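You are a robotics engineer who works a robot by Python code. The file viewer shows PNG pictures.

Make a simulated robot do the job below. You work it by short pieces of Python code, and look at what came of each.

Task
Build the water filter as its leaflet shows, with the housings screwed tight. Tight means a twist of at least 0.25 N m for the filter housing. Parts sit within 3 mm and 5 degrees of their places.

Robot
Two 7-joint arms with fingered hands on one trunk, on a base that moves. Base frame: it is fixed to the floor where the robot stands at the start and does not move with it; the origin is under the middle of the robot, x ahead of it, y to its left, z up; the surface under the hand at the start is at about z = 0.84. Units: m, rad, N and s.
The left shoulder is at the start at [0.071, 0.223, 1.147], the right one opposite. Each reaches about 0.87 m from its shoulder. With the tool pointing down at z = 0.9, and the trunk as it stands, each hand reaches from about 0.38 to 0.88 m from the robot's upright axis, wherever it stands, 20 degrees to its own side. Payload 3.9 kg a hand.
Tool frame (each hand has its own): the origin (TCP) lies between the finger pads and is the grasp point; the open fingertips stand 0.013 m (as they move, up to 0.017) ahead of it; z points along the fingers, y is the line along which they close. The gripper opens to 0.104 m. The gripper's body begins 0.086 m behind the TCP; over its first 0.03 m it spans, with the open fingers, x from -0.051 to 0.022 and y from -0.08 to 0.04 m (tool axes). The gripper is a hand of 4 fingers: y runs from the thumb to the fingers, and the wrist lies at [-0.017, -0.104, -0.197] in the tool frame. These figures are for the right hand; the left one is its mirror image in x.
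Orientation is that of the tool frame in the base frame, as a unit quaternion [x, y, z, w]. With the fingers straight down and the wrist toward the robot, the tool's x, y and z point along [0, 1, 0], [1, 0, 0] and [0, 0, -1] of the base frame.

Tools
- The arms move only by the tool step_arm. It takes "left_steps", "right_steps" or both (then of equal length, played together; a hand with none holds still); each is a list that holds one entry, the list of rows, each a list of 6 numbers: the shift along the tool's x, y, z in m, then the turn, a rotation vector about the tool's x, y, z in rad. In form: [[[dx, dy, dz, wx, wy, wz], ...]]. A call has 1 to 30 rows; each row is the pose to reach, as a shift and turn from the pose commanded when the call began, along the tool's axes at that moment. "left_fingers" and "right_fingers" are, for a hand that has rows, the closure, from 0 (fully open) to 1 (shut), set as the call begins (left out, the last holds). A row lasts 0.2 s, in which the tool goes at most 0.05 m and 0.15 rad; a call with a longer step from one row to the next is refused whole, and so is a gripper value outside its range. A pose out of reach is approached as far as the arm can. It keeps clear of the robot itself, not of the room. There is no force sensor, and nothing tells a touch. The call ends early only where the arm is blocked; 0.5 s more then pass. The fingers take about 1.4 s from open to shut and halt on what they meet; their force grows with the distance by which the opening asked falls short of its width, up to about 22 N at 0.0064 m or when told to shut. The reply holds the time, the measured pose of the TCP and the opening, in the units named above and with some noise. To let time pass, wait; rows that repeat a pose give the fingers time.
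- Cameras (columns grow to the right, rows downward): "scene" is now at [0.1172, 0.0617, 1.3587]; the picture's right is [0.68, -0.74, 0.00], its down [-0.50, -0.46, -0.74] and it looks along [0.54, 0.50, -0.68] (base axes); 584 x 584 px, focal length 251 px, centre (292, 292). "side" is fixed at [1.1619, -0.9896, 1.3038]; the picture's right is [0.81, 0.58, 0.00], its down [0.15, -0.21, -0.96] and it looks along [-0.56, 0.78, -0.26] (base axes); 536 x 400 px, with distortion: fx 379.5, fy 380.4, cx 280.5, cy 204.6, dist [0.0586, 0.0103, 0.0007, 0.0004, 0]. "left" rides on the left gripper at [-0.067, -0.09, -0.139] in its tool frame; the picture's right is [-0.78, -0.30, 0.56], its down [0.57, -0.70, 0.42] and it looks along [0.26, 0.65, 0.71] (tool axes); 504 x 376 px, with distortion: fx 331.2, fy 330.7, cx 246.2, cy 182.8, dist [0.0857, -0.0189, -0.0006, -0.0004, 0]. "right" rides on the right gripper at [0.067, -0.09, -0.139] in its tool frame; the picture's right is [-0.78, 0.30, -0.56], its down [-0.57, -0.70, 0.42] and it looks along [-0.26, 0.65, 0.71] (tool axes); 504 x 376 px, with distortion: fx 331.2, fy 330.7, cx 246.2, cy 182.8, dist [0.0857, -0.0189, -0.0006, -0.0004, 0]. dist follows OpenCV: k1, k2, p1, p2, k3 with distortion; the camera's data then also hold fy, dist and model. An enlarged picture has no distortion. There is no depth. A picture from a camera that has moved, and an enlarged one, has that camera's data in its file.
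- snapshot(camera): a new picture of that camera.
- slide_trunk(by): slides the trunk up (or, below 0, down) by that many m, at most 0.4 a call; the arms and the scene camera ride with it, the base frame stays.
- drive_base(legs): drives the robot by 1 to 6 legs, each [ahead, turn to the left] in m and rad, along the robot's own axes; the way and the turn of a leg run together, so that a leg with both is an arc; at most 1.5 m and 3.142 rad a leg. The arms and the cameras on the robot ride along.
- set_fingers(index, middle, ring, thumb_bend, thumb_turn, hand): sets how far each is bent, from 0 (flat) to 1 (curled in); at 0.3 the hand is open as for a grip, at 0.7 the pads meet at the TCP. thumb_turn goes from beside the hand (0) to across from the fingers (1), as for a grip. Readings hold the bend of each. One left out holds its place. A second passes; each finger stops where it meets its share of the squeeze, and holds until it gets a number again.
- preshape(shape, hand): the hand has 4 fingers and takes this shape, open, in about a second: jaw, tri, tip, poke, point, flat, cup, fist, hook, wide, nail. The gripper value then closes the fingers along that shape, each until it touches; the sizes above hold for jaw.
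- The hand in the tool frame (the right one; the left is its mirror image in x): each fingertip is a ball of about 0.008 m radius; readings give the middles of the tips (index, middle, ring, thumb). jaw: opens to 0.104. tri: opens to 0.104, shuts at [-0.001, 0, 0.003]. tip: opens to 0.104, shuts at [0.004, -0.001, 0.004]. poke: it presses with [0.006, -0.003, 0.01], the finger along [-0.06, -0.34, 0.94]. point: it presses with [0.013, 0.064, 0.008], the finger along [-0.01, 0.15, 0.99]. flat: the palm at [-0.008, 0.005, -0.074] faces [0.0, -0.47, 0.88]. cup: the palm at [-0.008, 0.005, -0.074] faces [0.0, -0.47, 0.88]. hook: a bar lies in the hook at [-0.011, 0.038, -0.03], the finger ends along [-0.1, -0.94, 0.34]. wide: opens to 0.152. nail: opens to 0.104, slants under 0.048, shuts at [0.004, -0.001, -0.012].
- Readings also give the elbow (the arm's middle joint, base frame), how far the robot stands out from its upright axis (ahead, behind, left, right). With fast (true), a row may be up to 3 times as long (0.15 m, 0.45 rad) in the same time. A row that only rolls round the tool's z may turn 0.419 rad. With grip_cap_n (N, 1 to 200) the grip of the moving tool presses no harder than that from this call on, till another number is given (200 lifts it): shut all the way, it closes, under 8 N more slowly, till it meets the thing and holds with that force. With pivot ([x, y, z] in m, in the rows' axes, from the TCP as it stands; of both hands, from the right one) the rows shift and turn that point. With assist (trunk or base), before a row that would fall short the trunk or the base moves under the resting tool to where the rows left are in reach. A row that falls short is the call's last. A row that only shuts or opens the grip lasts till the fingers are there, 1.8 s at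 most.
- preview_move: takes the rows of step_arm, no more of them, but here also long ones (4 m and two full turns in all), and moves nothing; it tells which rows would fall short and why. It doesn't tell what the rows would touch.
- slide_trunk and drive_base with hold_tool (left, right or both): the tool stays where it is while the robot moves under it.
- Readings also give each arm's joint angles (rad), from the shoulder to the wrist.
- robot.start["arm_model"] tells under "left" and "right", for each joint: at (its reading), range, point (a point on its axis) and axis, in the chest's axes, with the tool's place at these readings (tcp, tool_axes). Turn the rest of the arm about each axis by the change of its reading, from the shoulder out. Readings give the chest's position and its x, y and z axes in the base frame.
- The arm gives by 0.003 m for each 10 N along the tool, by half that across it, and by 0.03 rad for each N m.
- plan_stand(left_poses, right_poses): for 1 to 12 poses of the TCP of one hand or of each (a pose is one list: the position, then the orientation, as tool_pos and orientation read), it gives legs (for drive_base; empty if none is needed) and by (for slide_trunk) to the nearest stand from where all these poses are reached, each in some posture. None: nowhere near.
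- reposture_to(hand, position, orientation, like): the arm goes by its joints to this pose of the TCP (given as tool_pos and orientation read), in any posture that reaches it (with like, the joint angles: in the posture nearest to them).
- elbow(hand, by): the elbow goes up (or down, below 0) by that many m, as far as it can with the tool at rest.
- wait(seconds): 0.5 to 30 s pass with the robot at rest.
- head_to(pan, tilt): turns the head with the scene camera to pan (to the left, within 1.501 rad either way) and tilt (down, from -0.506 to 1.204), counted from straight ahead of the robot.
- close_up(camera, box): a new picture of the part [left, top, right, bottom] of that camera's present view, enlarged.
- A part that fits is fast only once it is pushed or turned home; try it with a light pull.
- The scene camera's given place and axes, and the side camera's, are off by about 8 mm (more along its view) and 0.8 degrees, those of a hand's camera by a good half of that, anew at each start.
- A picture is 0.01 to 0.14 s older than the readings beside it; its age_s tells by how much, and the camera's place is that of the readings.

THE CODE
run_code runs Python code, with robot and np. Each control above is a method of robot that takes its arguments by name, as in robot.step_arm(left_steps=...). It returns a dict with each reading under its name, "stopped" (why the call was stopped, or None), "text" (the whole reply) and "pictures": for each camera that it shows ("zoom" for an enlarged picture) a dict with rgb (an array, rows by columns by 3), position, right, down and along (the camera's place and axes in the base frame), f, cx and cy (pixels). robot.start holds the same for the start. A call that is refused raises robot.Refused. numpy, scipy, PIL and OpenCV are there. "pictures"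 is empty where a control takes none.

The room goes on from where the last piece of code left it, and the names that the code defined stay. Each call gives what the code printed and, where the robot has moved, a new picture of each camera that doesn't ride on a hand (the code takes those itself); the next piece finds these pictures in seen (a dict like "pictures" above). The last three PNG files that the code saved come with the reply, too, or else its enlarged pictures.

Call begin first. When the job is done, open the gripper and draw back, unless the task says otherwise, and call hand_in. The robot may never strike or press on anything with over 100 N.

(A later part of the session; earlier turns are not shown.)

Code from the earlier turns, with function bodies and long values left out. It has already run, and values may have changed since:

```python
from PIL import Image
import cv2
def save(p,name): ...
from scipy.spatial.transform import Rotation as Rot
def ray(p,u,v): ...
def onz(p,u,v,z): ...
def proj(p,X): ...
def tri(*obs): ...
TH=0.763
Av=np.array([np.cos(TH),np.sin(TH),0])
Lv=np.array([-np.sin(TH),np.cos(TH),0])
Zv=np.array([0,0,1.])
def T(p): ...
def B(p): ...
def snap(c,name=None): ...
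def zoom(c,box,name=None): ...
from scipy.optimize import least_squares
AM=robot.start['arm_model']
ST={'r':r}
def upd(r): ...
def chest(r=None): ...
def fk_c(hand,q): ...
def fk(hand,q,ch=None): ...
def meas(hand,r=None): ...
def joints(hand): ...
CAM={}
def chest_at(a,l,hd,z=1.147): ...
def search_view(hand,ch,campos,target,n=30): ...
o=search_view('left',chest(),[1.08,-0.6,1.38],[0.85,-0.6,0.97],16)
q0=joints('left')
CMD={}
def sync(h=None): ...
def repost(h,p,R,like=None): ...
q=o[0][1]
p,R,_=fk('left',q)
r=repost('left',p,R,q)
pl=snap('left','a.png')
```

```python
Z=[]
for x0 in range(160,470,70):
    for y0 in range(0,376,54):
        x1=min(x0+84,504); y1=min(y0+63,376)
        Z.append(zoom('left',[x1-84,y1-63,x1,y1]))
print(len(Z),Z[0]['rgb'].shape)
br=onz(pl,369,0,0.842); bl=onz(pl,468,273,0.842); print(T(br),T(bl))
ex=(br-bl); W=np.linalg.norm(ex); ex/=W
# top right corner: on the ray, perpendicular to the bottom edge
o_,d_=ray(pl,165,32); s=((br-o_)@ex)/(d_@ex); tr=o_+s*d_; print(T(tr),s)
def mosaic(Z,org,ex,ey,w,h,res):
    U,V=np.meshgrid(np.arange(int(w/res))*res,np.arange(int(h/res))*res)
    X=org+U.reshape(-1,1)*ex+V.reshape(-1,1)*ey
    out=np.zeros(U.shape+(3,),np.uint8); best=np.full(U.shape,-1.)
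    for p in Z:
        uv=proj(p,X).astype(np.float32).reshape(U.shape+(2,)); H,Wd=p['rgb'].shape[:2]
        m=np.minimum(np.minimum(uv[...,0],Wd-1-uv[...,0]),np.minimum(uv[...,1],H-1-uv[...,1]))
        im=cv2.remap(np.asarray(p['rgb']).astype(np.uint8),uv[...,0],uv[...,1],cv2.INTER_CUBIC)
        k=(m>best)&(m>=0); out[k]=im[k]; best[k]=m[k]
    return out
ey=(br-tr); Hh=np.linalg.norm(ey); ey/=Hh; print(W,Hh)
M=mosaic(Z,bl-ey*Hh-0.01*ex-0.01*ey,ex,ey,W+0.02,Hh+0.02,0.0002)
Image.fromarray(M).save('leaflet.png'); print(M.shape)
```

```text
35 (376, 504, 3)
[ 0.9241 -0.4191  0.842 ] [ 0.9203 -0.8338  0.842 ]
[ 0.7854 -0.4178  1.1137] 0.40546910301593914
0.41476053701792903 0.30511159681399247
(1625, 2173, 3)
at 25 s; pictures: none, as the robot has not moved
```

View /workdir/runs/start0/leaflet.png

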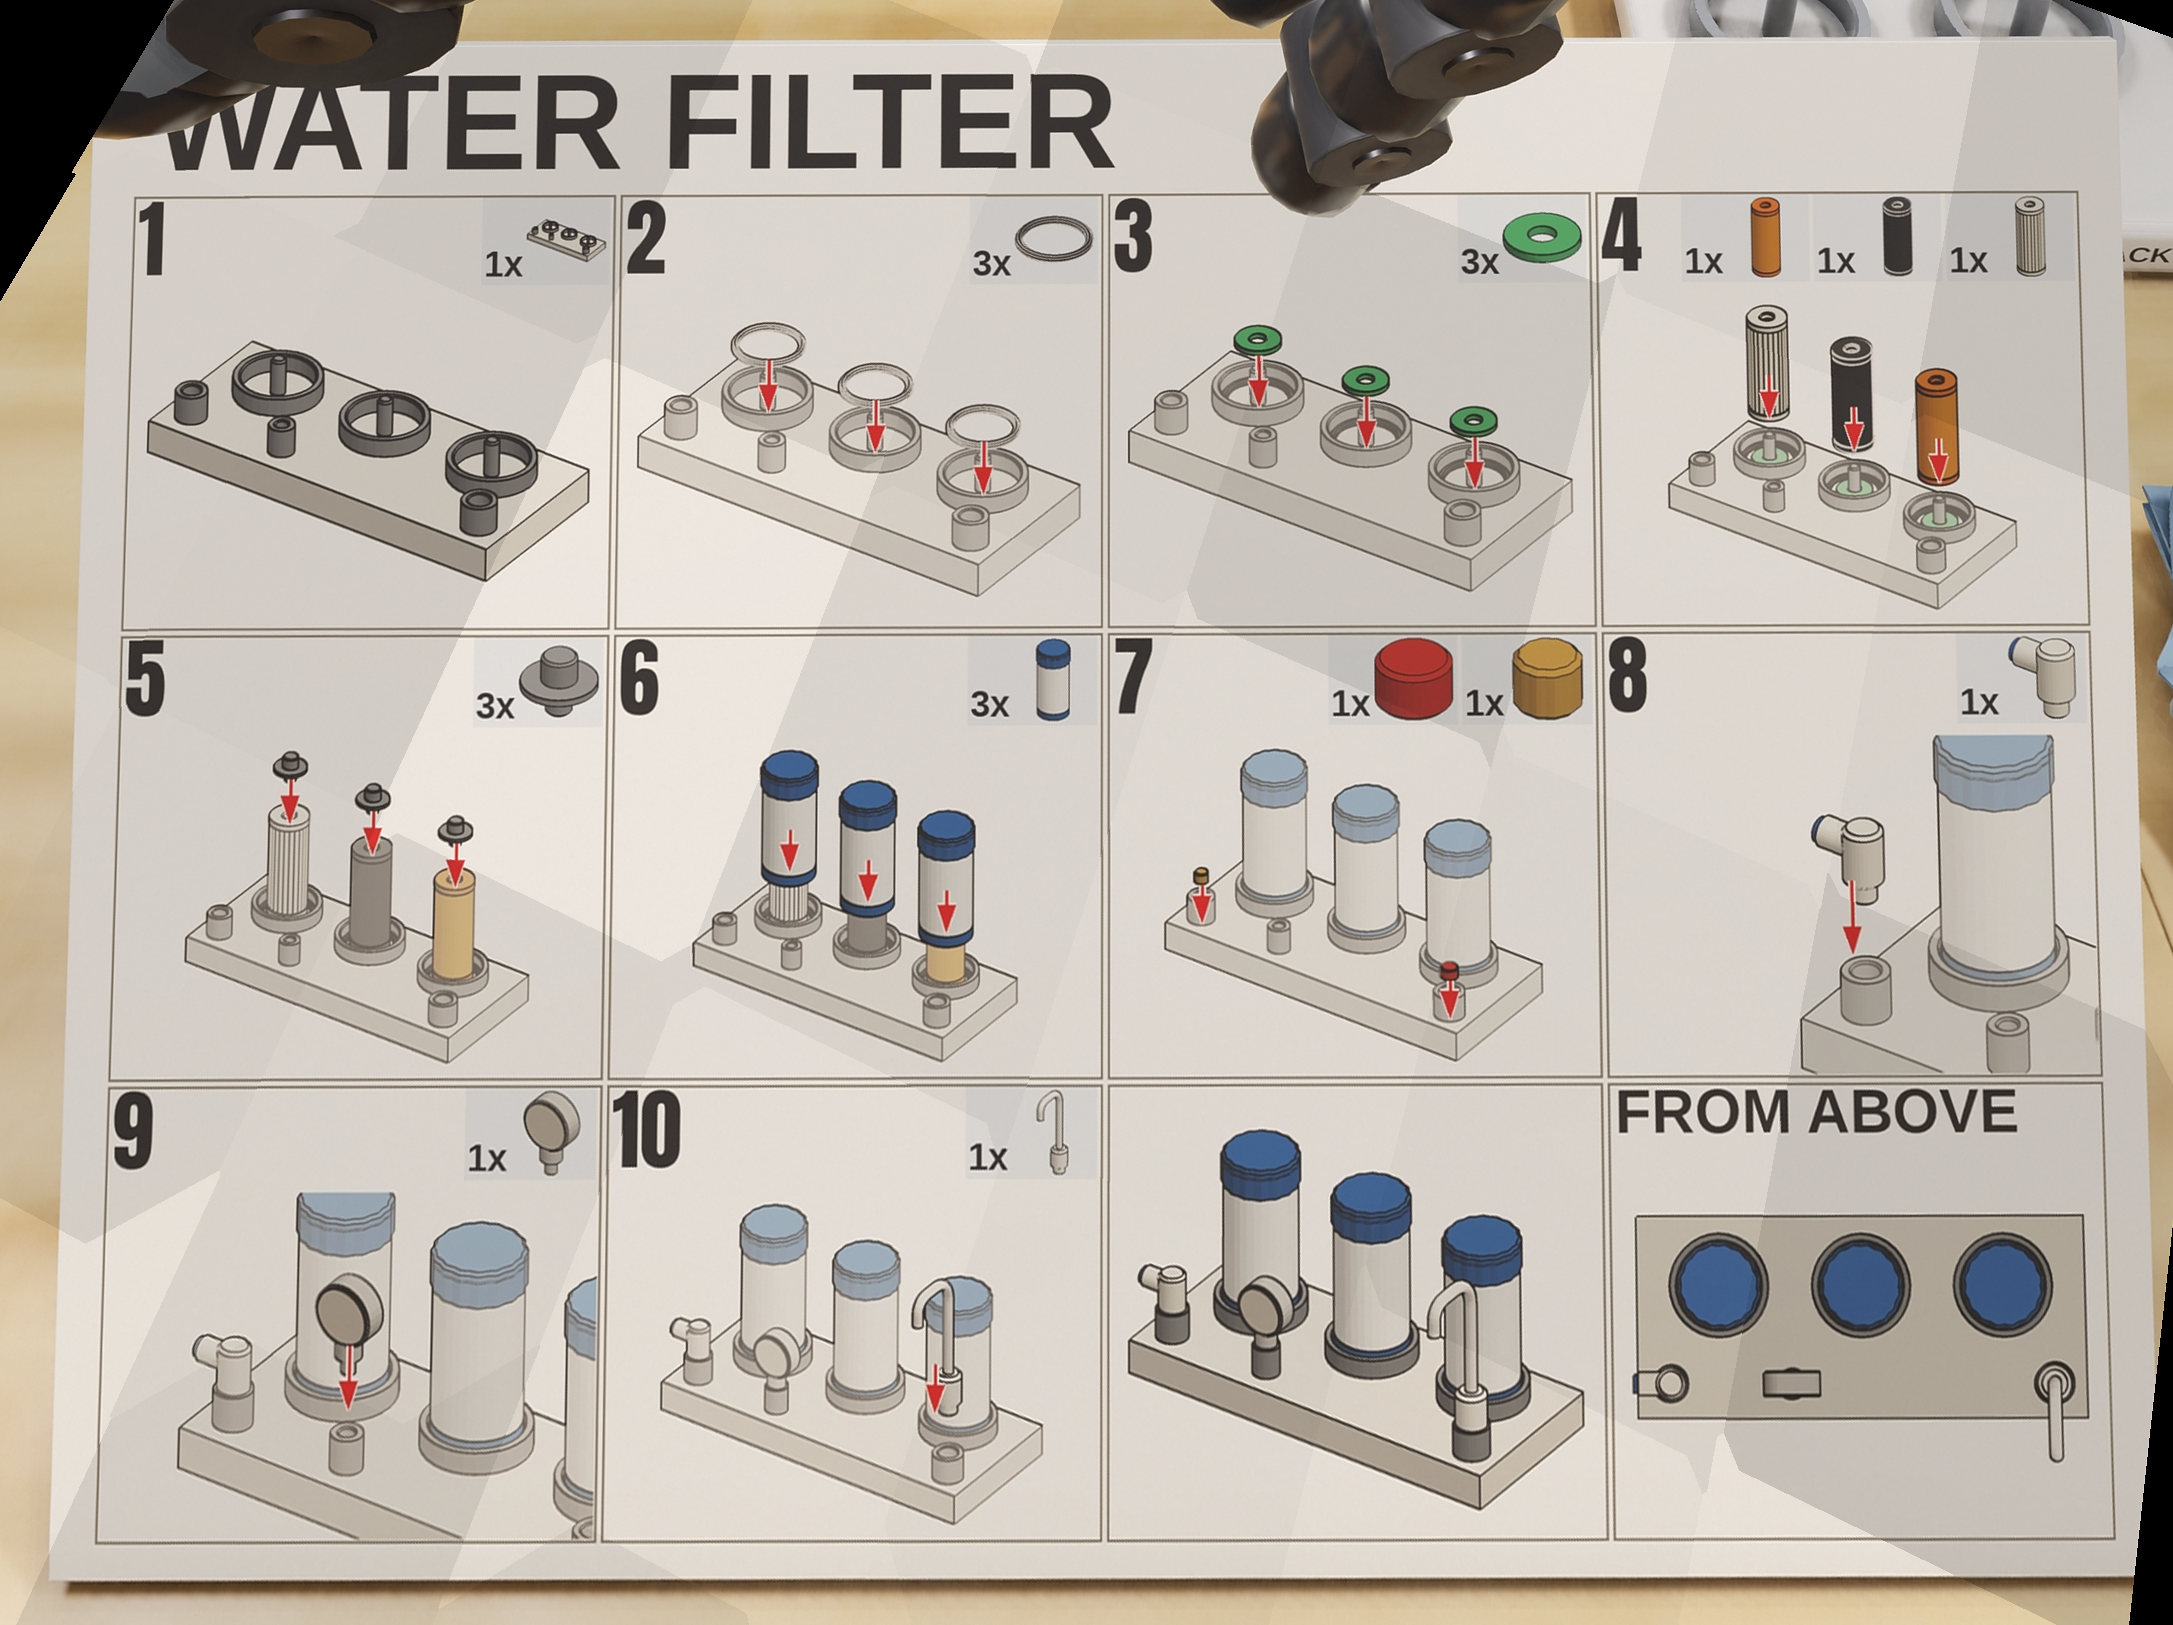

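```python
def rows_for(p0,R0,p1,R1,step=0.03,astep=0.12,n=None):
    dp=R0.T@(p1-p0); w=Rot.from_matrix(R0.T@R1).as_rotvec()
    n=n or max(1,int(np.ceil(max(np.linalg.norm(dp)/step,np.linalg.norm(w)/astep)-1e-9)))
    return [(p0+(p1-p0)*k/n, R0@Rot.from_rotvec(w*k/n).as_matrix()) for k in range(1,n+1)]
def rel(h,poses):
    p0,R0=CMD[h]
    return [[float(x) for x in np.r_[R0.T@(p-p0),Rot.from_matrix(R0.T@R).as_rotvec()]] for p,R in poses]
def play(h,poses,fingers=None,**kw):
    for i in range(0,len(poses),30):
        ch=poses[i:i+30]; a={h+'_steps':[rel(h,ch)]}
        if fingers is not None and i==0: a[h+'_fingers']=float(fingers)
        r=upd(robot.step_arm(**a,**kw))
        p,R=meas(h); e=np.linalg.norm(p-ch[-1][0]); ea=Rot.from_matrix(R.T@ch[-1][1]).magnitude()
        if r.get('stopped') or e>0.012 or ea>0.08:
            print('!! off target',h,e,ea,r['text'][:600]); CMD[h]=(p,R); raise RuntimeError('move fell short')
        CMD[h]=ch[-1]
    return r
def move(h,p=None,R=None,step=0.03,astep=0.12,fingers=None,n=None,**kw):
    p0,R0=CMD[h]; p=p0 if p is None else np.array(p,float); R=R0 if R is None else R
    return play(h,rows_for(p0,R0,p,R,step,astep,n),fingers,**kw)
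def prev(h,p=None,R=None,step=0.05,astep=0.15):
    p0,R0=CMD[h]; p=p0 if p is None else np.array(p,float); R=R0 if R is None else R
    ps=rows_for(p0,R0,p,R,step,astep)
    if len(ps)>30: ps=rows_for(p0,R0,p,R,n=30)
    return robot.preview_move(**{h+'_steps':[rel(h,ps)]})
Image.fromarray(M[1080:1560,1100:2130]).save('b.png')
p,R=CMD['left']
print(prev('left',p+B([-0.01,0.25,0]))['text'])
r=move('left',p+B([-0.01,0.25,0]))
pl2=snap('left','a.png')
```

```text
left hand would fall short: row 5, 6 (row 5: joint 6 at its end (1 is at the shoulder); short by 0.041 m and 0.0 rad; no clear posture reaches the last pose from here; it does with the tool turned by [0.436, -0.122, 0.262] rad about the base axes; with assist the robot looks for a place from which the rows are in reach)
left fingertips at the last pose, as now bent (base frame): [[0.873, 0.372, 1.217], [0.862, 0.353, 1.224], [0.85, 0.336, 1.237], [0.966, 0.334, 1.282]]
!! off target left 0.08676180337488666 0.0029448259149027507 time: 27.9
left_tool_pos: [0.978, 0.289, 1.255]
left_orientation: [-0.52, 0.789, -0.328, -0.024]
left_finger_gap: 0.1037
left_shape: jaw
left_bend: [0.3, 0.3, 0.3, 0.3, 0.98]
left_fingertips: [[-0.0126, 0.0589, 0.0027], [0.0115, 0.0603, 0.0041], [0.0351, 0.0591, 0.0006], [-0.0001, -0.06, 0.0015]]
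left_joint angles: [-0.836, 1.464, 0.838, 0.391, 1.602, -1.997, 1.96]
left_elbow: [0.784, 0.0773, 1.4599]
left hand out of reach, approached as far as the arm can: row 6 (row 6: joint 6 at its end (1 is at the shoulder); short by 0.003 m and 0.0 rad)
right_tool_pos: [0.8494, -0.6519, 1.4605]
right_ori
Traceback (most recent call last):
  File "code11", line 30, in <module>
    r=move('left',p+B([-0.01,0.25,0]))
  File "code11", line 21, in move
    return play(h,rows_for(p0,R0,p,R,step,astep,n),fingers,**kw)
  File "code11", line 16, in play
    print('!! off target',h,e,ea,r['text'][:600]); CMD[h]=(p,R); raise RuntimeError('move fell short')
                                                                 ^^^^^^^^^^^^^^^^^^^^^^^^^^^^^^^^^^^^^
RuntimeError: move fell short
at 28 s; pictures: scene, side, b.png
```

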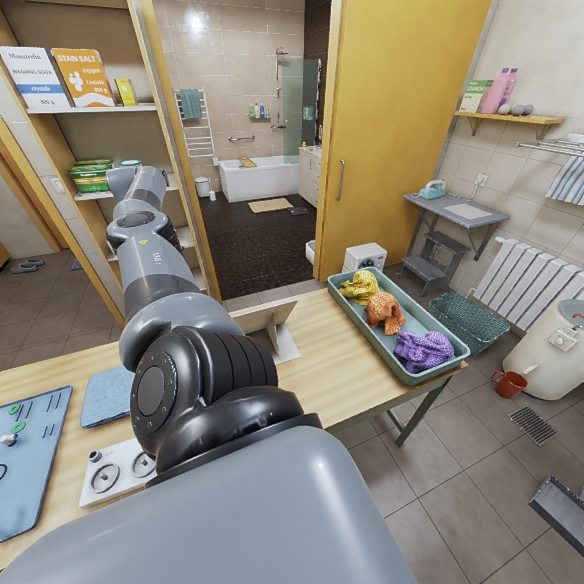

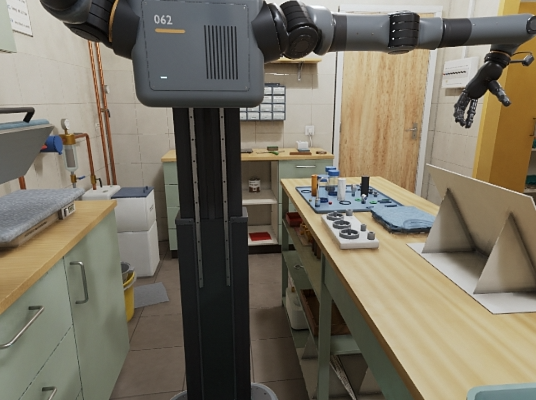

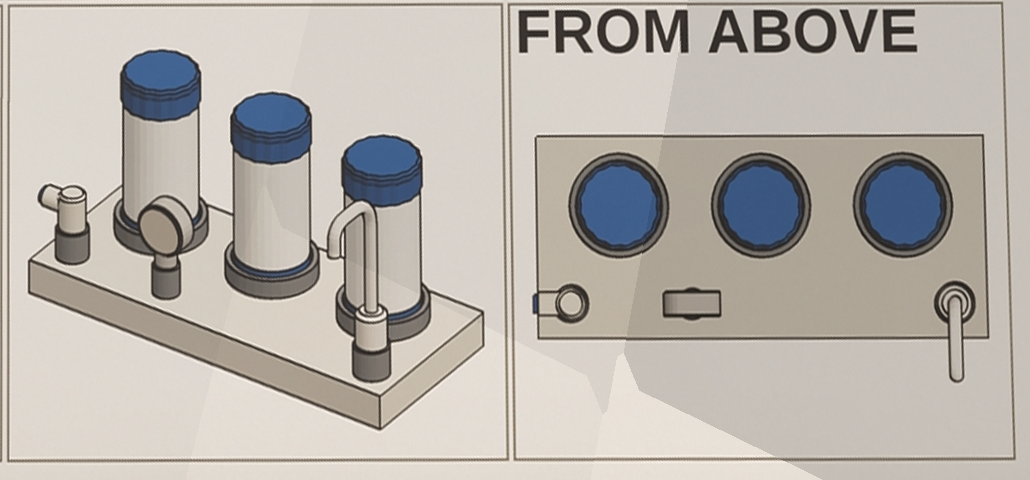

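```python
pl2=snap('left','a.png')
r=upd(robot.drive_base(legs=[[-0.25,0]])); sync()
pl3=snap('left','b.png')
uv=proj(pl3,B([0.6,-0.28,0.86]))[0]; print(uv)
z=zoom('left',[max(0,uv[0]-80),max(0,uv[1]-60),max(0,uv[0]-80)+160,max(0,uv[1]-60)+120],'c.png')
print(T([*r['robot x, y, heading'][:2],0]))
```

```text
[259.3742 226.1583]
[ 0.1161 -0.2336  0.    ]
at 30 s; pictures: scene, side, a.png, b.png, c.png
```

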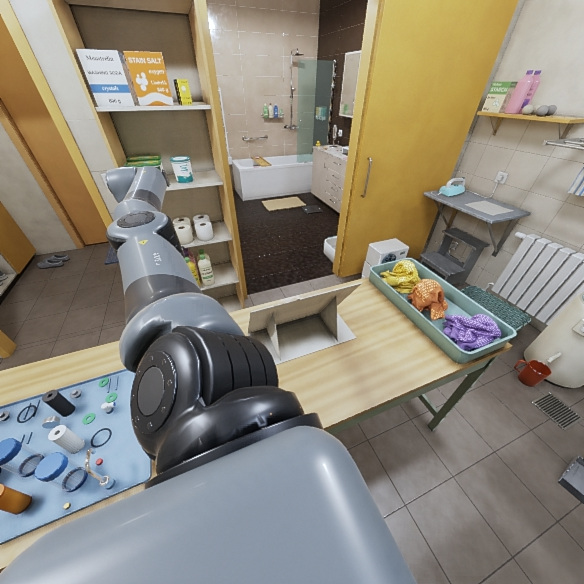

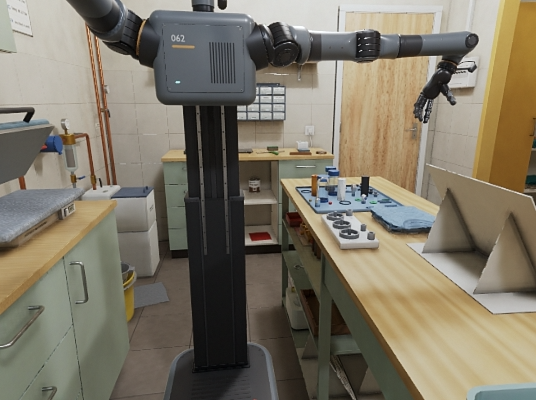

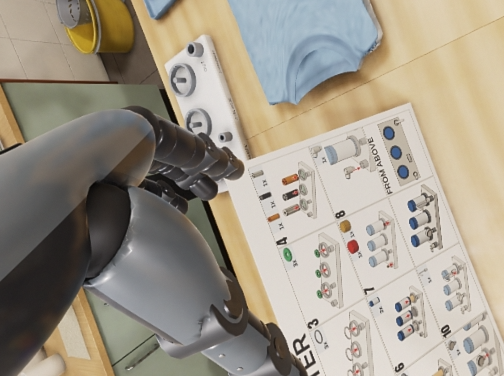

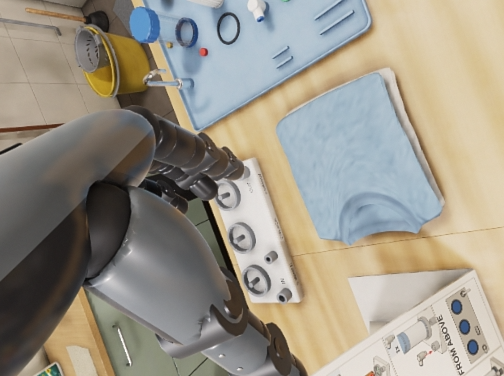

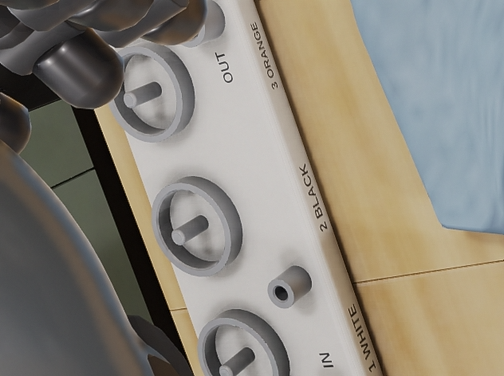

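```python
r=upd(robot.drive_base(legs=[[-0.28,0]])); sync()
pl4=snap('left','a.png')
print(T([*r['robot x, y, heading'][:2],0]))
z1=zoom('left',[200,0,400,150],'b.png')
z2=zoom('left',[220,90,420,240],'c.png')
```

```text
[0.1172 0.0451 0.    ]
at 33 s; pictures: scene, side, a.png, b.png, c.png
```

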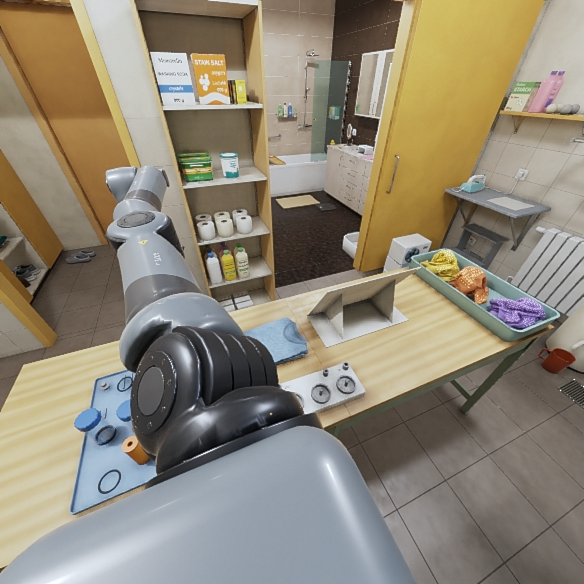

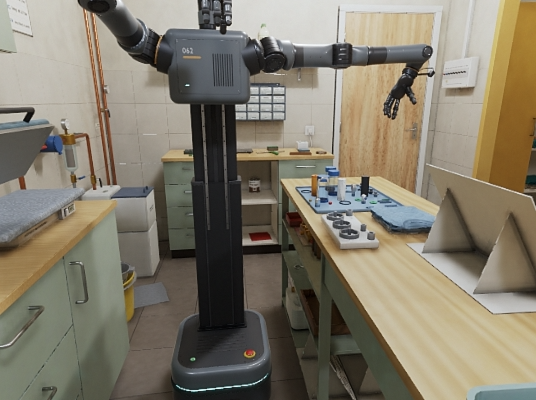

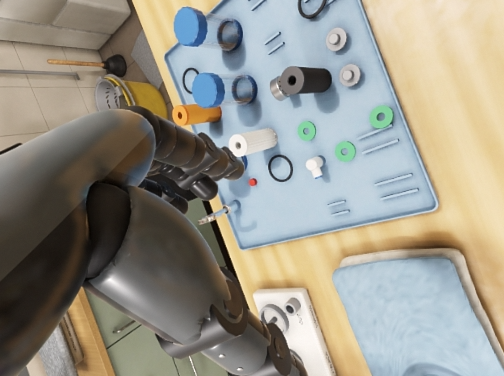

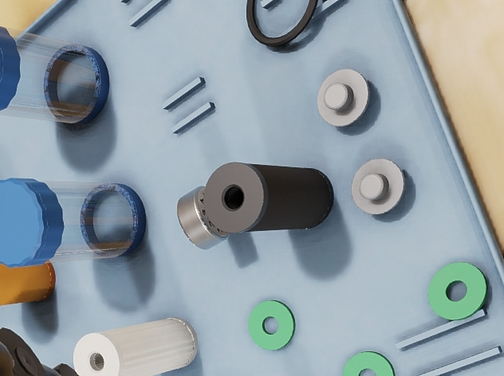

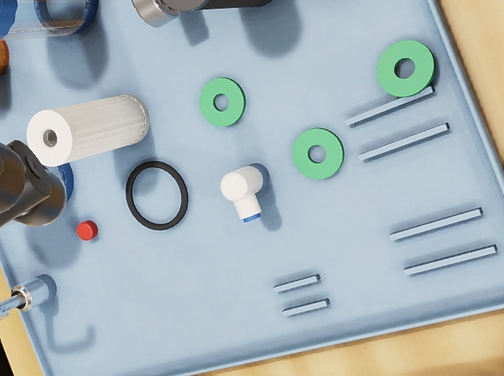

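```python
def Rdown(psi,tilt=0,roll=0):
    y=np.cos(psi)*Av+np.sin(psi)*Lv; z=-Zv; R=np.stack([np.cross(y,z),y,z],1)
    return R@Rot.from_rotvec([tilt,0,0]).as_matrix()@Rot.from_rotvec([0,roll,0]).as_matrix()
def ik(hand,p,R,ch=None,q0=None,n=1,margin=0.05,seed=0,wq=0.002):
    lo,hi=np.array(AM[hand]['range']).T; out=[]; rg=np.random.default_rng(seed); ch=ch or chest()
    for k in range(n):
        qs=np.clip(q0,lo+margin+1e-3,hi-margin-1e-3) if (k==0 and q0 is not None) else rg.uniform(lo+.3,hi-.3)
        qr=qs if q0 is not None and k==0 else (lo+hi)/2
        def f(q):
            pp,RR,pts=fk(hand,q,ch)
            return np.r_[(pp-p),0.2*Rot.from_matrix(RR.T@R).as_rotvec(),wq*(q-qr)]
        s=least_squares(f,qs,bounds=(lo+margin,hi-margin),max_nfev=60)
        out.append((float(np.linalg.norm(s.fun[:6])),s.x))
    out.sort(key=lambda x:x[0]); return out
c,C=chest()
qL=np.array([1.5,0.75,-1.06,1.45,-1.888,1.614,-2.09])
print(fk_c('left',qL))
pL=c+C@np.array([0.47,0.36,-0.08]); RL=C@np.array([[0,1,0],[1,0,0],[0,0,-1.]])
for e,q in ik('left',pL,RL,n=10): print(round(e,4),q,C.T@(fk('left',q)[2][3]-c))
```

```text
(array([ 0.5712,  0.0078, -0.1192]), array([[-0.091 ,  0.9646, -0.2474],
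       [ 0.9957,  0.0928, -0.0043],
       [ 0.0189, -0.2467, -0.9689]]), array([[0.0698, 0.1534, 0.0001],
       [0.0902, 0.2173, 0.0183],
       [0.1682, 0.2549, 0.0242],
       [0.3624, 0.3164, 0.0442],
       [0.4439, 0.2421, 0.0687],
       [0.5176, 0.0157, 0.0973],
       [0.5387, 0.0186, 0.0466]]))
0.0 [ 0.1271  1.0964  0.3765  2.3506  1.1261 -1.7304  0.5659] [ 0.1246  0.4836 -0.1172]
0.0001 [-0.226   1.5435  0.5942  1.963  -1.6478  1.3154 -2.8121] [0.072  0.5134 0.006 ]
0.0001 [-0.2259  1.5434  0.5942  1.963  -1.6479  1.3154 -2.8121] [0.072  0.5134 0.006 ]
0.0001 [ 0.739   2.2699 -0.7688  2.0451 -1.1274  0.7634 -2.9422] [0.0366 0.459  0.166 ]
0.0003 [ 1.9924 -0.3514  1.7569  2.0654 -1.2088 -1.6136 -1.2833] [0.3168 0.0406 0.0748]
0.0003 [ 1.9924 -0.3514  1.7569  2.0654 -1.2088 -1.6136 -1.2833] [0.3168 0.0406 0.0748]
0.0082 [ 0.3808  2.5156 -0.6449  2.068  -0.6199  0.5221  2.952 ] [0.0402 0.4072 0.2229]
0.0309 [ 0.3348  0.5777  0.6846  2.1071 -2.3909  1.9571  2.952 ] [ 0.1881  0.3896 -0.209 ]
0.0567 [-1.1019  1.6975  1.1437  1.8034 -1.1237  0.9336  2.952 ] [0.0364 0.5025 0.076 ]
0.0886 [ 0.2748  2.5156 -0.5476  2.1366 -2.8123 -0.2677 -1.0042] [0.056  0.4045 0.2269]
at 33 s; pictures: none, as the robot has not moved
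```

```python
r=repost('left',pL,RL,[0.127,1.096,0.3765,2.35,1.126,-1.73,0.566])
r=upd(robot.drive_base(legs=[[0.04,0],[0,TH-ST['r']['robot x, y, heading'][2]]])); sync()
r=upd(robot.head_to(pan=0.1,tilt=0.9))
print(r['text']); print(T([*r['robot x, y, heading'][:2],0]))
```

```text
time: 43.1
left_tool_pos: [0.1719, 0.6668, 1.3692]
left_orientation: [0.393, 0.919, 0.002, 0.002]
left_finger_gap: 0.1037
left_shape: jaw
left_bend: [0.3, 0.3, 0.3, 0.3, 0.98]
left_fingertips: [[-0.0126, 0.0589, 0.0027], [0.0115, 0.0603, 0.0041], [0.0351, 0.0591, 0.0006], [-0.0001, -0.06, 0.0015]]
left_joint angles: [-0.126, 1.398, 0.513, 2.346, 1.316, -1.457, 0.654]
left_elbow: [-0.2158, 0.5072, 1.4063]
right_tool_pos: [0.4592, 0.5152, 1.4608]
right_orientation: [0.392, 0.92, 0.0, 0.0]
right_finger_gap: 0.1036
right_shape: jaw
right_bend: [0.3, 0.3, 0.3, 0.3, 0.98]
right_fingertips: [[0.0119, 0.0587, 0.003], [-0.0113, 0.0599, 0.0043], [-0.0351, 0.0601, 0.0], [-0.0001, -0.0597, 0.0007]]
right_joint angles: [1.796, 0.688, -1.058, 1.389, -1.887, 1.62, -2.096]
right_elbow: [0.5303, 0.132, 1.5662]
trunk travel left (down, up): [-0.896, 0.044]
robot x, y, heading: [0.0798, 0.0787, 0.76]
stands out: [0.648, 0.243, 0.583, 0.347]
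chest position: [0.0815, 0.0838, 1.4436]
chest axes: [[0.7225, 0.6913, -0.0002], [-0.6913, 0.7225, -0.0001], [0.0, 0.0002, 1.0]]
head pan, tilt: [0.101, 0.899]
[0.1121 0.0017 0.    ]
at 43 s; pictures: scene, side
```

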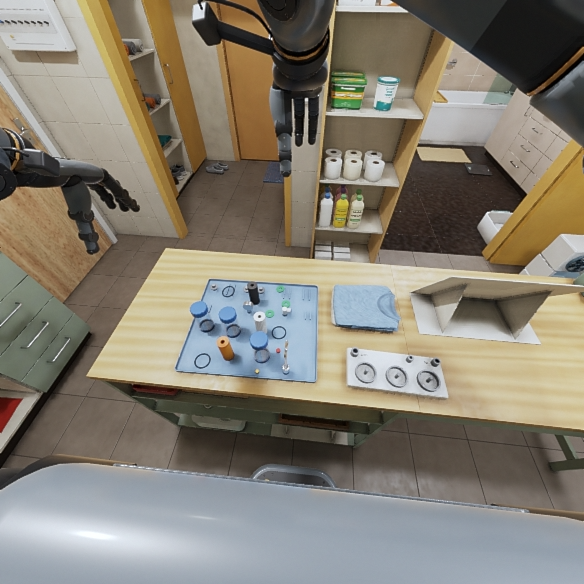

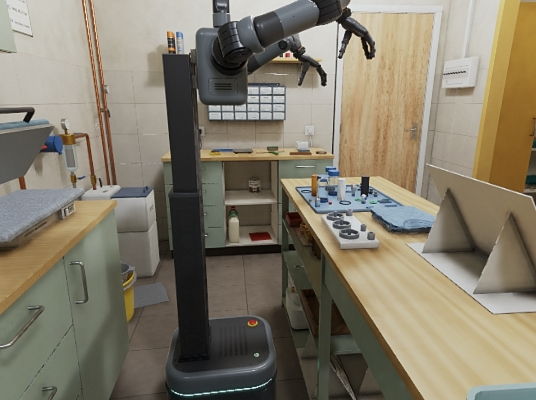

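```python
SH=snap('scene')
H1=zoom('scene',[172,270,272,370],'a.png')
H2=zoom('scene',[230,280,330,380],'b.png')
H3=zoom('scene',[345,320,450,425],'c.png')
```

```text
at 43 s; pictures: a.png, b.png, c.png
```

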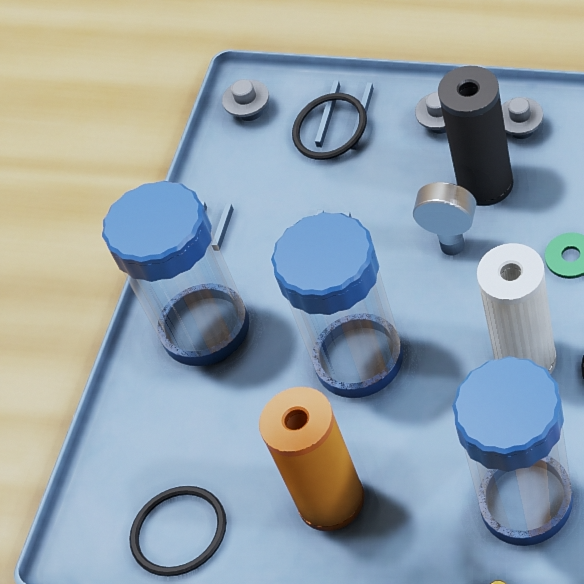

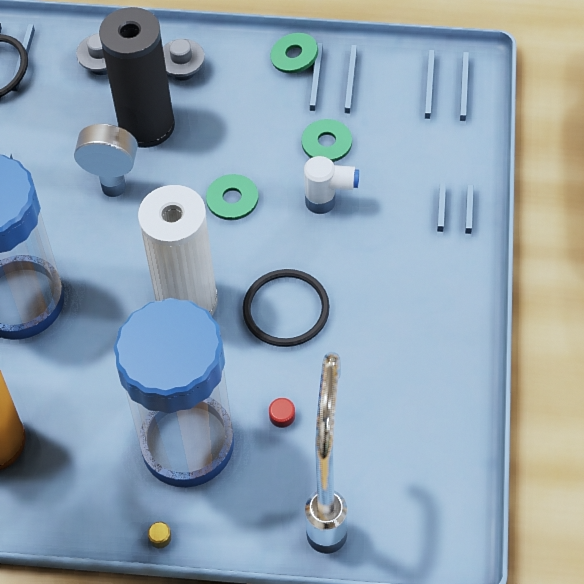

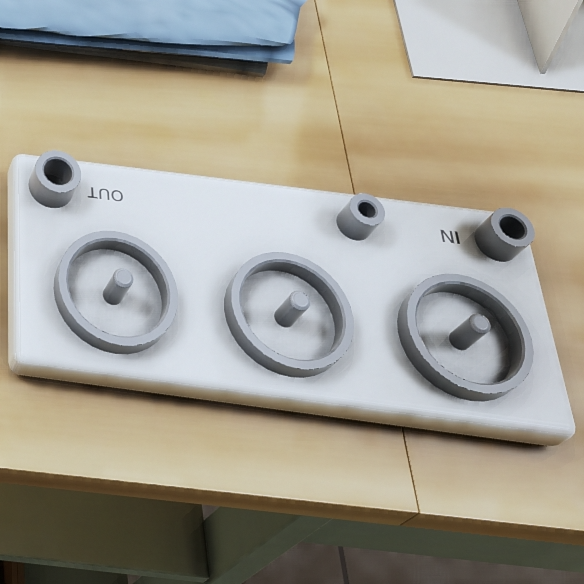

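```python
def zoom_at(c,X,half=None,name=None,p=None):
    p=p or snap(c); uv=proj(p,X)[0]; H,W=p['rgb'].shape[:2]
    hw=half or W/12; hh=hw*H/W
    x0=np.clip(uv[0]-hw,0,W-2*hw); y0=np.clip(uv[1]-hh,0,H-2*hh)
    return zoom(c,[x0,y0,x0+2*hw,y0+2*hh],name)
r=upd(robot.slide_trunk(by=-0.24)); sync()
r=upd(robot.head_to(pan=0.0,tilt=0.75))
SL=snap('scene')
L1=zoom_at('scene',B([0.72,0.27,0.88]),75,'a.png',SL)
L2=zoom_at('scene',B([0.70,0.09,0.88]),75,'b.png',SL)
L3=zoom_at('scene',B([0.59,-0.28,0.87]),75,'c.png',SL)
print(r['text'])
```

```text
time: 47.8
left_tool_pos: [0.1717, 0.6662, 1.1281]
left_orientation: [0.393, 0.919, 0.002, 0.002]
left_finger_gap: 0.1037
left_shape: jaw
left_bend: [0.3, 0.3, 0.3, 0.3, 0.98]
left_fingertips: [[-0.0126, 0.0589, 0.0027], [0.0115, 0.0603, 0.0041], [0.0351, 0.0591, 0.0006], [-0.0001, -0.06, 0.0015]]
left_joint angles: [-0.131, 1.395, 0.511, 2.347, 1.311, -1.454, 0.653]
left_elbow: [-0.2137, 0.5067, 1.17]
right_tool_pos: [0.4571, 0.5161, 1.2205]
right_orientation: [0.393, 0.92, 0.0, 0.0]
right_finger_gap: 0.1036
right_shape: jaw
right_bend: [0.3, 0.3, 0.3, 0.3, 0.98]
right_fingertips: [[0.0119, 0.0587, 0.003], [-0.0113, 0.0599, 0.0043], [-0.0351, 0.0601, 0.0], [-0.0001, -0.0597, 0.0007]]
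right_joint angles: [1.791, 0.689, -1.056, 1.396, -1.89, 1.62, -2.093]
right_elbow: [0.5292, 0.1308, 1.3253]
trunk travel left (down, up): [-0.656, 0.284]
robot x, y, heading: [0.0798, 0.0787, 0.76]
stands out: [0.648, 0.243, 0.583, 0.347]
chest position: [0.0831, 0.0823, 1.2068]
chest axes: [[0.7226, 0.6913, -0.0001], [-0.6913, 0.7226, -0.0001], [0.0, 0.0002, 1.0]]
head pan, tilt: [0.0, 0.75]
at 48 s; pictures: scene, side, a.png, b.png, c.png
```

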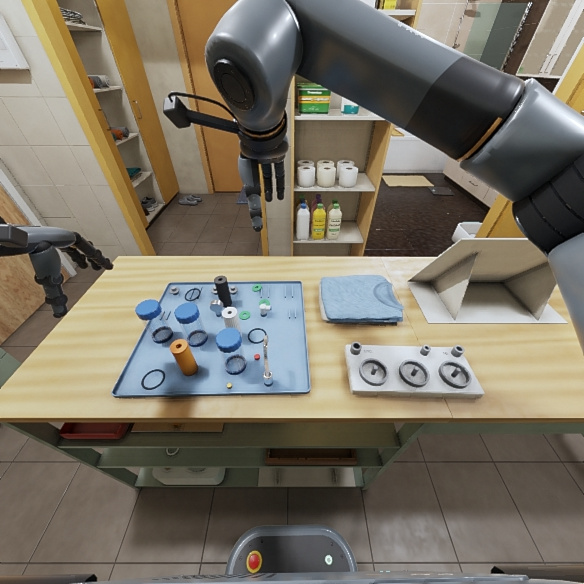

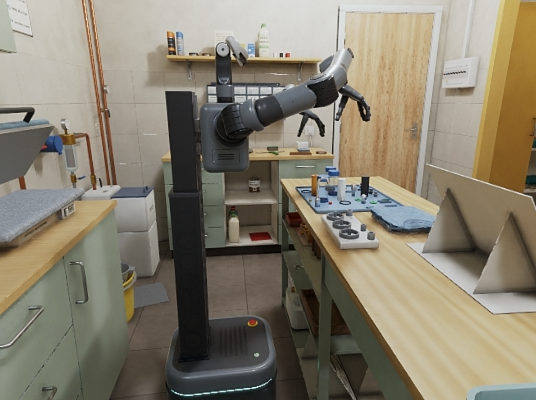

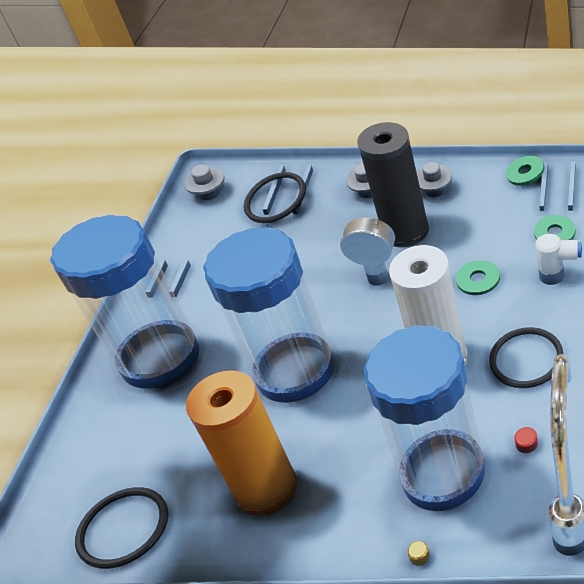

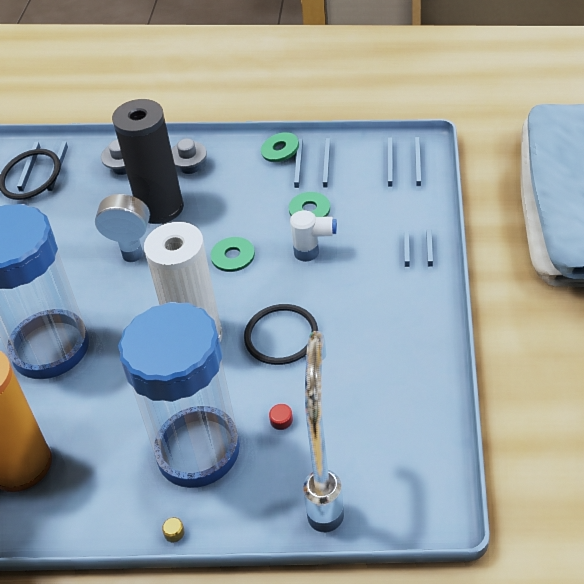

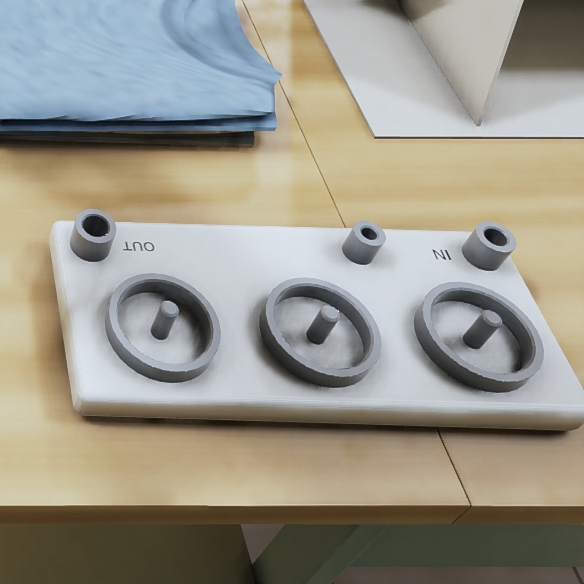

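```python
SD=snap('side')
D1=zoom('side',[305,195,395,262],'a.png')
D2=zoom('side',[295,160,385,227],'b.png')
P0={}
obs0={
'pOUT':[(H3,55,169),(L3,94,222)],'pG':[(H3,366,209),(L3,369,233)],'pIN':[(H3,511,227),(L3,495,236)],
'post3':[(H3,122,277),(L3,169,308)],'post2':[(H3,299,300),(L3,329,313)],'post1':[(H3,479,324),(L3,491,317)],
'white':[(H1,511,270),(L1,419,266),(H2,172,212),(L2,173,243)],'black':[(H1,468,88),(L1,383,138),(H2,130,30),(L2,137,114)],'orange':[(H1,295,418),(L1,221,398)],
'w1':[(H2,232,195),(L2,232,253)],'w2':[(H2,327,138),(L2,309,205)],'w3':[(H2,294,51),(L2,280,146)],
'red':[(H2,282,409),(L2,280,412)],'yel':[(H2,159,531),(L2,173,526)],
'o1':[(H2,286,307),(L2,281,334)],'o2':[(H1,329,126),(L1,275,197)],'o3':[(H1,178,531),(L1,121,527)],
'h1':[(H2,169,345),(L2,170,339)],'h2':[(H1,324,252),(L1,253,259)],'h3':[(H1,155,220),(L1,102,245)],
'c1':[(H1,519,105),(L1,431,167)],'c3':[(H1,244,87),(L1,201,170)],'elb':[(H2,319,166),(L2,302,219)]}
for k,v in obs0.items():
    X,e=tri(*v); P0[k]=X; print(k,T(X),np.round(max(e),4))
```

```text
pOUT [ 0.6126 -0.1511  0.9116] 0.0008
pG [ 0.6106 -0.3243  0.9024] 0.0001
pIN [ 0.6085 -0.4023  0.9019] 0.0003
post3 [ 0.5524 -0.1826  0.9136] 0.0005
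post2 [ 0.5514 -0.2758  0.9093] 0.0001
post1 [ 0.5479 -0.3671  0.9103] 0.0006
white [0.6869 0.1616 0.9454] 0.0014
black [0.8157 0.2118 0.946 ] 0.0014
orange [0.5877 0.2591 0.9405] 0.0015
w1 [0.7634 0.1463 0.8499] 0.0011
w2 [0.8113 0.0902 0.8544] 0.001
w3 [0.8839 0.1214 0.853 ] 0.0013
red [0.6119 0.0924 0.865 ] 0.0012
yel [0.5388 0.1506 0.8548] 0.0016
o1 [0.6853 0.1005 0.8509] 0.0012
o2 [0.8483 0.3269 0.8535] 0.0016
o3 [0.5564 0.3389 0.8484] 0.0013
h1 [0.5942 0.1436 0.9661] 0.0016
h2 [0.6804 0.264  0.9587] 0.0017
h3 [0.6917 0.3646 0.9595] 0.0018
c1 [0.8626 0.1954 0.8748] 0.0012
c3 [0.8613 0.3865 0.8724] 0.001
elb [0.7702 0.09   0.881 ] 0.0009
at 48 s; pictures: a.png, b.png
```

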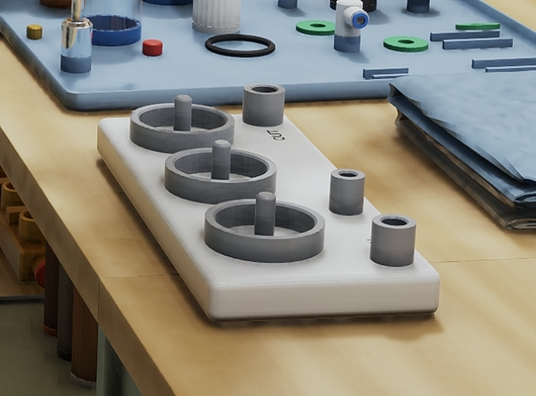

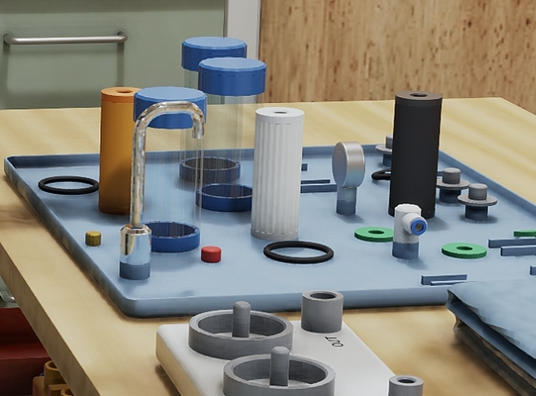

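```python
import time
def yawrange(hand,pT,q0,ch=None,psi0=0,tilt=0):
    e,q=ik(hand,B(pT),Rdown(psi0,tilt),ch,q0)[0]
    if e>0.003: return None
    res=[]
    for sg in (-1,1):
        qq=q.copy(); psi=psi0
        while abs(psi-psi0)<4:
            e,q2=ik(hand,B(pT),Rdown(psi+sg*0.15,tilt),ch,qq)[0]
            if e>0.002 or np.abs(q2-qq).max()>0.6: break
            qq=q2; psi+=sg*0.15
        res.append(round(np.degrees(psi)))
    return res,np.round(q,2)
qA=np.array([1.2,0.689,-1.056,1.6,-1.89,1.62,-2.093]); qB=np.array([0.3,1.2,0.3,2.0,1.2,-1.6,0.6])
t=time.time()
for hand in ['right','left']:
  for pT in [(0.55,-0.37,0.89),(0.55,-0.18,0.89),(0.55,-0.28,0.99),(0.685,0.1,0.85),(0.85,0.33,0.85),(0.556,0.34,0.85)]:
    print(hand,pT,yawrange(hand,pT,qA),yawrange(hand,pT,qB))
print(time.time()-t)
```

```text
right (0.55, -0.37, 0.89) ([-232, 9], array([ 0.87,  1.98, -1.4 ,  2.12, -2.02,  0.4 , -2.37])) ([-120, 215], array([-0.44,  0.89,  0.1 ,  2.34,  0.62, -1.13,  0.44]))
right (0.55, -0.18, 0.89) ([-232, 34], array([ 0.83,  1.47, -1.1 ,  2.34, -2.42,  1.08, -1.82])) ([-77, 232], array([-0.03,  0.89, -0.59,  2.46,  0.16, -1.4 ,  0.98]))
right (0.55, -0.28, 0.99) ([-232, 17], array([ 1.09,  2.02, -1.24,  2.35, -1.88,  0.75, -2.27])) ([-69, 0], array([ 0.16, -0.25,  0.15,  2.46, -0.18, -1.92, -0.28]))
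right (0.685, 0.1, 0.85) ([-77, 52], array([ 1.2 ,  0.37, -1.26,  1.36, -2.52,  1.27, -1.81])) ([-77, 129], array([ 0.71,  0.12, -1.02,  1.48,  0.07, -1.45,  1.21]))
right (0.85, 0.33, 0.85) None None
right (0.556, 0.34, 0.85) None None
left (0.55, -0.37, 0.89) None None
left (0.55, -0.18, 0.89) ([-69, 86], array([ 1.29,  0.16, -1.3 ,  1.56, -2.52,  1.59, -1.54])) ([-198, 26], array([ 0.74, -0.02, -1.24,  1.67,  0.04, -1.77,  1.45]))
left (0.55, -0.28, 0.99) ([-69, 34], array([ 1.6 , -0.11, -1.17,  1.17, -2.34,  1.62, -1.62])) ([-146, 43], array([ 1.14, -0.29, -1.14,  1.36,  0.3 , -1.84,  1.53]))
left (0.685, 0.1, 0.85) ([-34, 232], array([ 0.97,  0.94, -1.15,  1.75, -2.45,  1.11, -1.98])) ([-223, 86], array([ 0.4 ,  0.54, -0.76,  1.88,  0.15, -1.36,  0.95]))
left (0.85, 0.33, 0.85) None ([-43, 77], array([ 0.68,  0.62, -0.45,  1.14,  0.62, -0.98,  0.33]))
left (0.556, 0.34, 0.85) ([-17, 232], array([ 0.78,  1.81, -1.32,  2.13, -2.32,  0.51, -2.06])) ([-223, 120], array([-0.39,  0.88, -0.1 ,  2.29,  0.44, -1.06,  0.56]))
40.367268562316895
at 48 s; pictures: none, as the robot has not moved
```

```python
tp=B([0.60,-0.25,1.22]); e,q=ik('right',tp,Rdown(0),q0=qB)[0]; print(e,q)
r=repost('right',tp,Rdown(0),q); print(joints('right'),T(r['right_elbow']))
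r=move('right',B([0.60,-0.33,1.02]),Rdown(0,-0.25)); print(joints('right'),T(r['right_elbow']))
pr=snap('right','a.png')
```

```text
2.8688189288273394e-05 [ 0.7344  1.2426 -0.013   2.3196  1.315  -1.8718  0.9251]
[ 0.792  1.62  -0.159  2.323  1.538 -1.555  0.969] [ 0.2778 -0.4932  1.2627]
[-0.4    1.225  0.227  2.485  0.649 -1.021  0.806] [ 0.1407 -0.4919  1.1141]
at 55 s; pictures: scene, side, a.png
```

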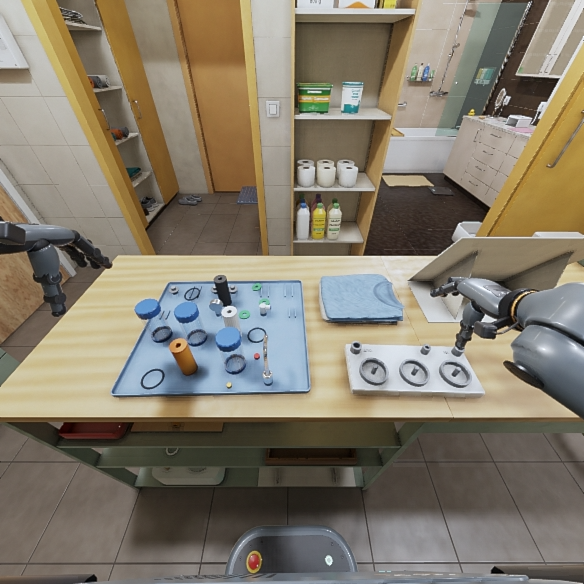

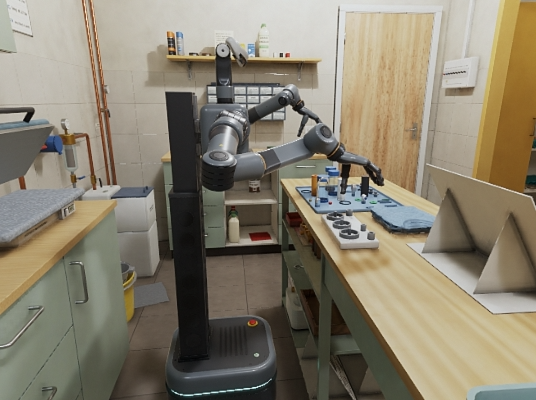

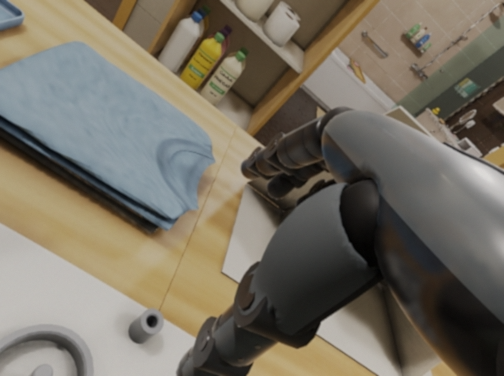

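```python
def skew(a): return np.array([[0,-a[2],a[1]],[a[2],0,-a[0]],[-a[1],a[0],0]])
KIN={}
for h in AM:
    m=AM[h]; ax=np.array(m['axis']); ax/=np.linalg.norm(ax,axis=1)[:,None]
    KIN[h]=dict(ax=ax,K=[skew(a) for a in ax],pt=np.array(m['point']),at=np.array(m['at']),tcp=np.array(m['tcp']),R=Rot.from_matrix(np.array(m['tool_axes']).T).as_matrix(),lo=np.array(m['range'])[:,0],hi=np.array(m['range'])[:,1])
I3=np.eye(3)
def fkj(h,q):
    k=KIN[h]; R=I3; t=np.zeros(3); pts=np.zeros((7,3)); axs=np.zeros((7,3))
    for i in range(7):
        p=k['pt'][i]; pts[i]=R@p+t; axs[i]=R@k['ax'][i]; th=q[i]-k['at'][i]; K=k['K'][i]
        Ri=I3+np.sin(th)*K+(1-np.cos(th))*K@K; t=t+R@(p-Ri@p); R=R@Ri
    p=R@k['tcp']+t
    return p,R@k['R'],pts,np.r_[np.cross(axs,p-pts).T,axs.T]
def rv(R):
    v=np.array([R[2,1]-R[1,2],R[0,2]-R[2,0],R[1,0]-R[0,1]])/2; s=np.linalg.norm(v); c=(np.trace(R)-1)/2
    return v*(np.arctan2(s,c)/s) if s>1e-9 else v
def ikf(h,p,R,q0,ch=None,it=40,margin=0.05):
    c,C=ch or chest(); p=C.T@(p-c); R=C.T@R; k=KIN[h]; q=np.array(q0,float); lo=k['lo']+margin; hi=k['hi']-margin
    for i in range(it):
        pp,RR,pts,J=fkj(h,q); e=np.r_[p-pp,0.25*rv(R@RR.T)]; J[3:]*=0.25
        if np.linalg.norm(e)<2e-4: break
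        w=np.ones(7)
        for _ in range(2):
            Jw=J*w; dq=w*(Jw.T@np.linalg.solve(Jw@Jw.T+1e-4*np.eye(6),e))
            bad=((q>=hi-1e-6)&(dq>0))|((q<=lo+1e-6)&(dq<0))
            if not bad.any(): break
            w[bad]=0
        dq*=min(1,0.4/max(np.abs(dq).max(),1e-9)); q=np.clip(q+dq,lo,hi)
    return float(np.linalg.norm(e)),q
def view_pose(h,X,R,dist,uv=None):
    uv=uv or ((130,170) if h=='right' else (362,170))
    d=np.array([(uv[0]-246)/331,(uv[1]-183)/331,1.]); d/=np.linalg.norm(d)
    return X-R@(CAM[h][0]+CAM[h][1]@d*dist)
Xm=B([0.57,-0.275,0.885])
q=joints('right')
VP=[]
for psi,tilt,dist in [(0,0.1,0.34),(0.6,0.35,0.33),(1.3,0.3,0.33),(1.9,0.1,0.36),(1.0,-0.1,0.4),(-0.5,0.3,0.34)]:
    R=Rdown(psi,tilt); p=view_pose('right',Xm,R,dist); e,q=ikf('right',p,R,q); VP.append((p,R))
    print(psi,tilt,T(p),T(p+R@CAM['right'][0]),round(e,4),q)
```

```text
0 0.1 [ 0.4916 -0.3517  1.0407] [ 0.4158 -0.2841  1.1879] 0.0298 [-1.1019  1.5013  1.1115  2.4633  1.4697 -1.102   0.6161]
0.6 0.35 [ 0.5841 -0.358   1.0455] [ 0.5154 -0.3231  1.2069] 0.0001 [-1.0246  2.0003  1.0473  2.0091  1.9222 -1.1099 -0.081 ]
1.3 0.3 [ 0.6321 -0.3371  1.0435] [ 0.5549 -0.3624  1.2028] 0.0 [-1.1019  2.2791  1.0826  1.6881  2.3024 -1.1508 -0.9526]
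1.9 0.1 [ 0.6714 -0.3328  1.0585] [ 0.6319 -0.4264  1.2057] 0.0184 [-1.1019  2.5156  0.9772  1.2842  2.7247 -1.4258 -1.7739]
1.0 -0.1 [ 0.5575 -0.4394  1.069 ] [ 0.4447 -0.49    1.1982] 0.0001 [-0.7801  1.6453  0.8795  1.806   2.3412 -1.2184 -0.9881]
-0.5 0.3 [ 0.4929 -0.3203  1.0532] [ 0.4858 -0.2394  1.2125] 0.017 [-1.1019  1.734   1.2057  2.4633  1.5308 -1.3945  1.3083]
at 55 s; pictures: none, as the robot has not moved
```

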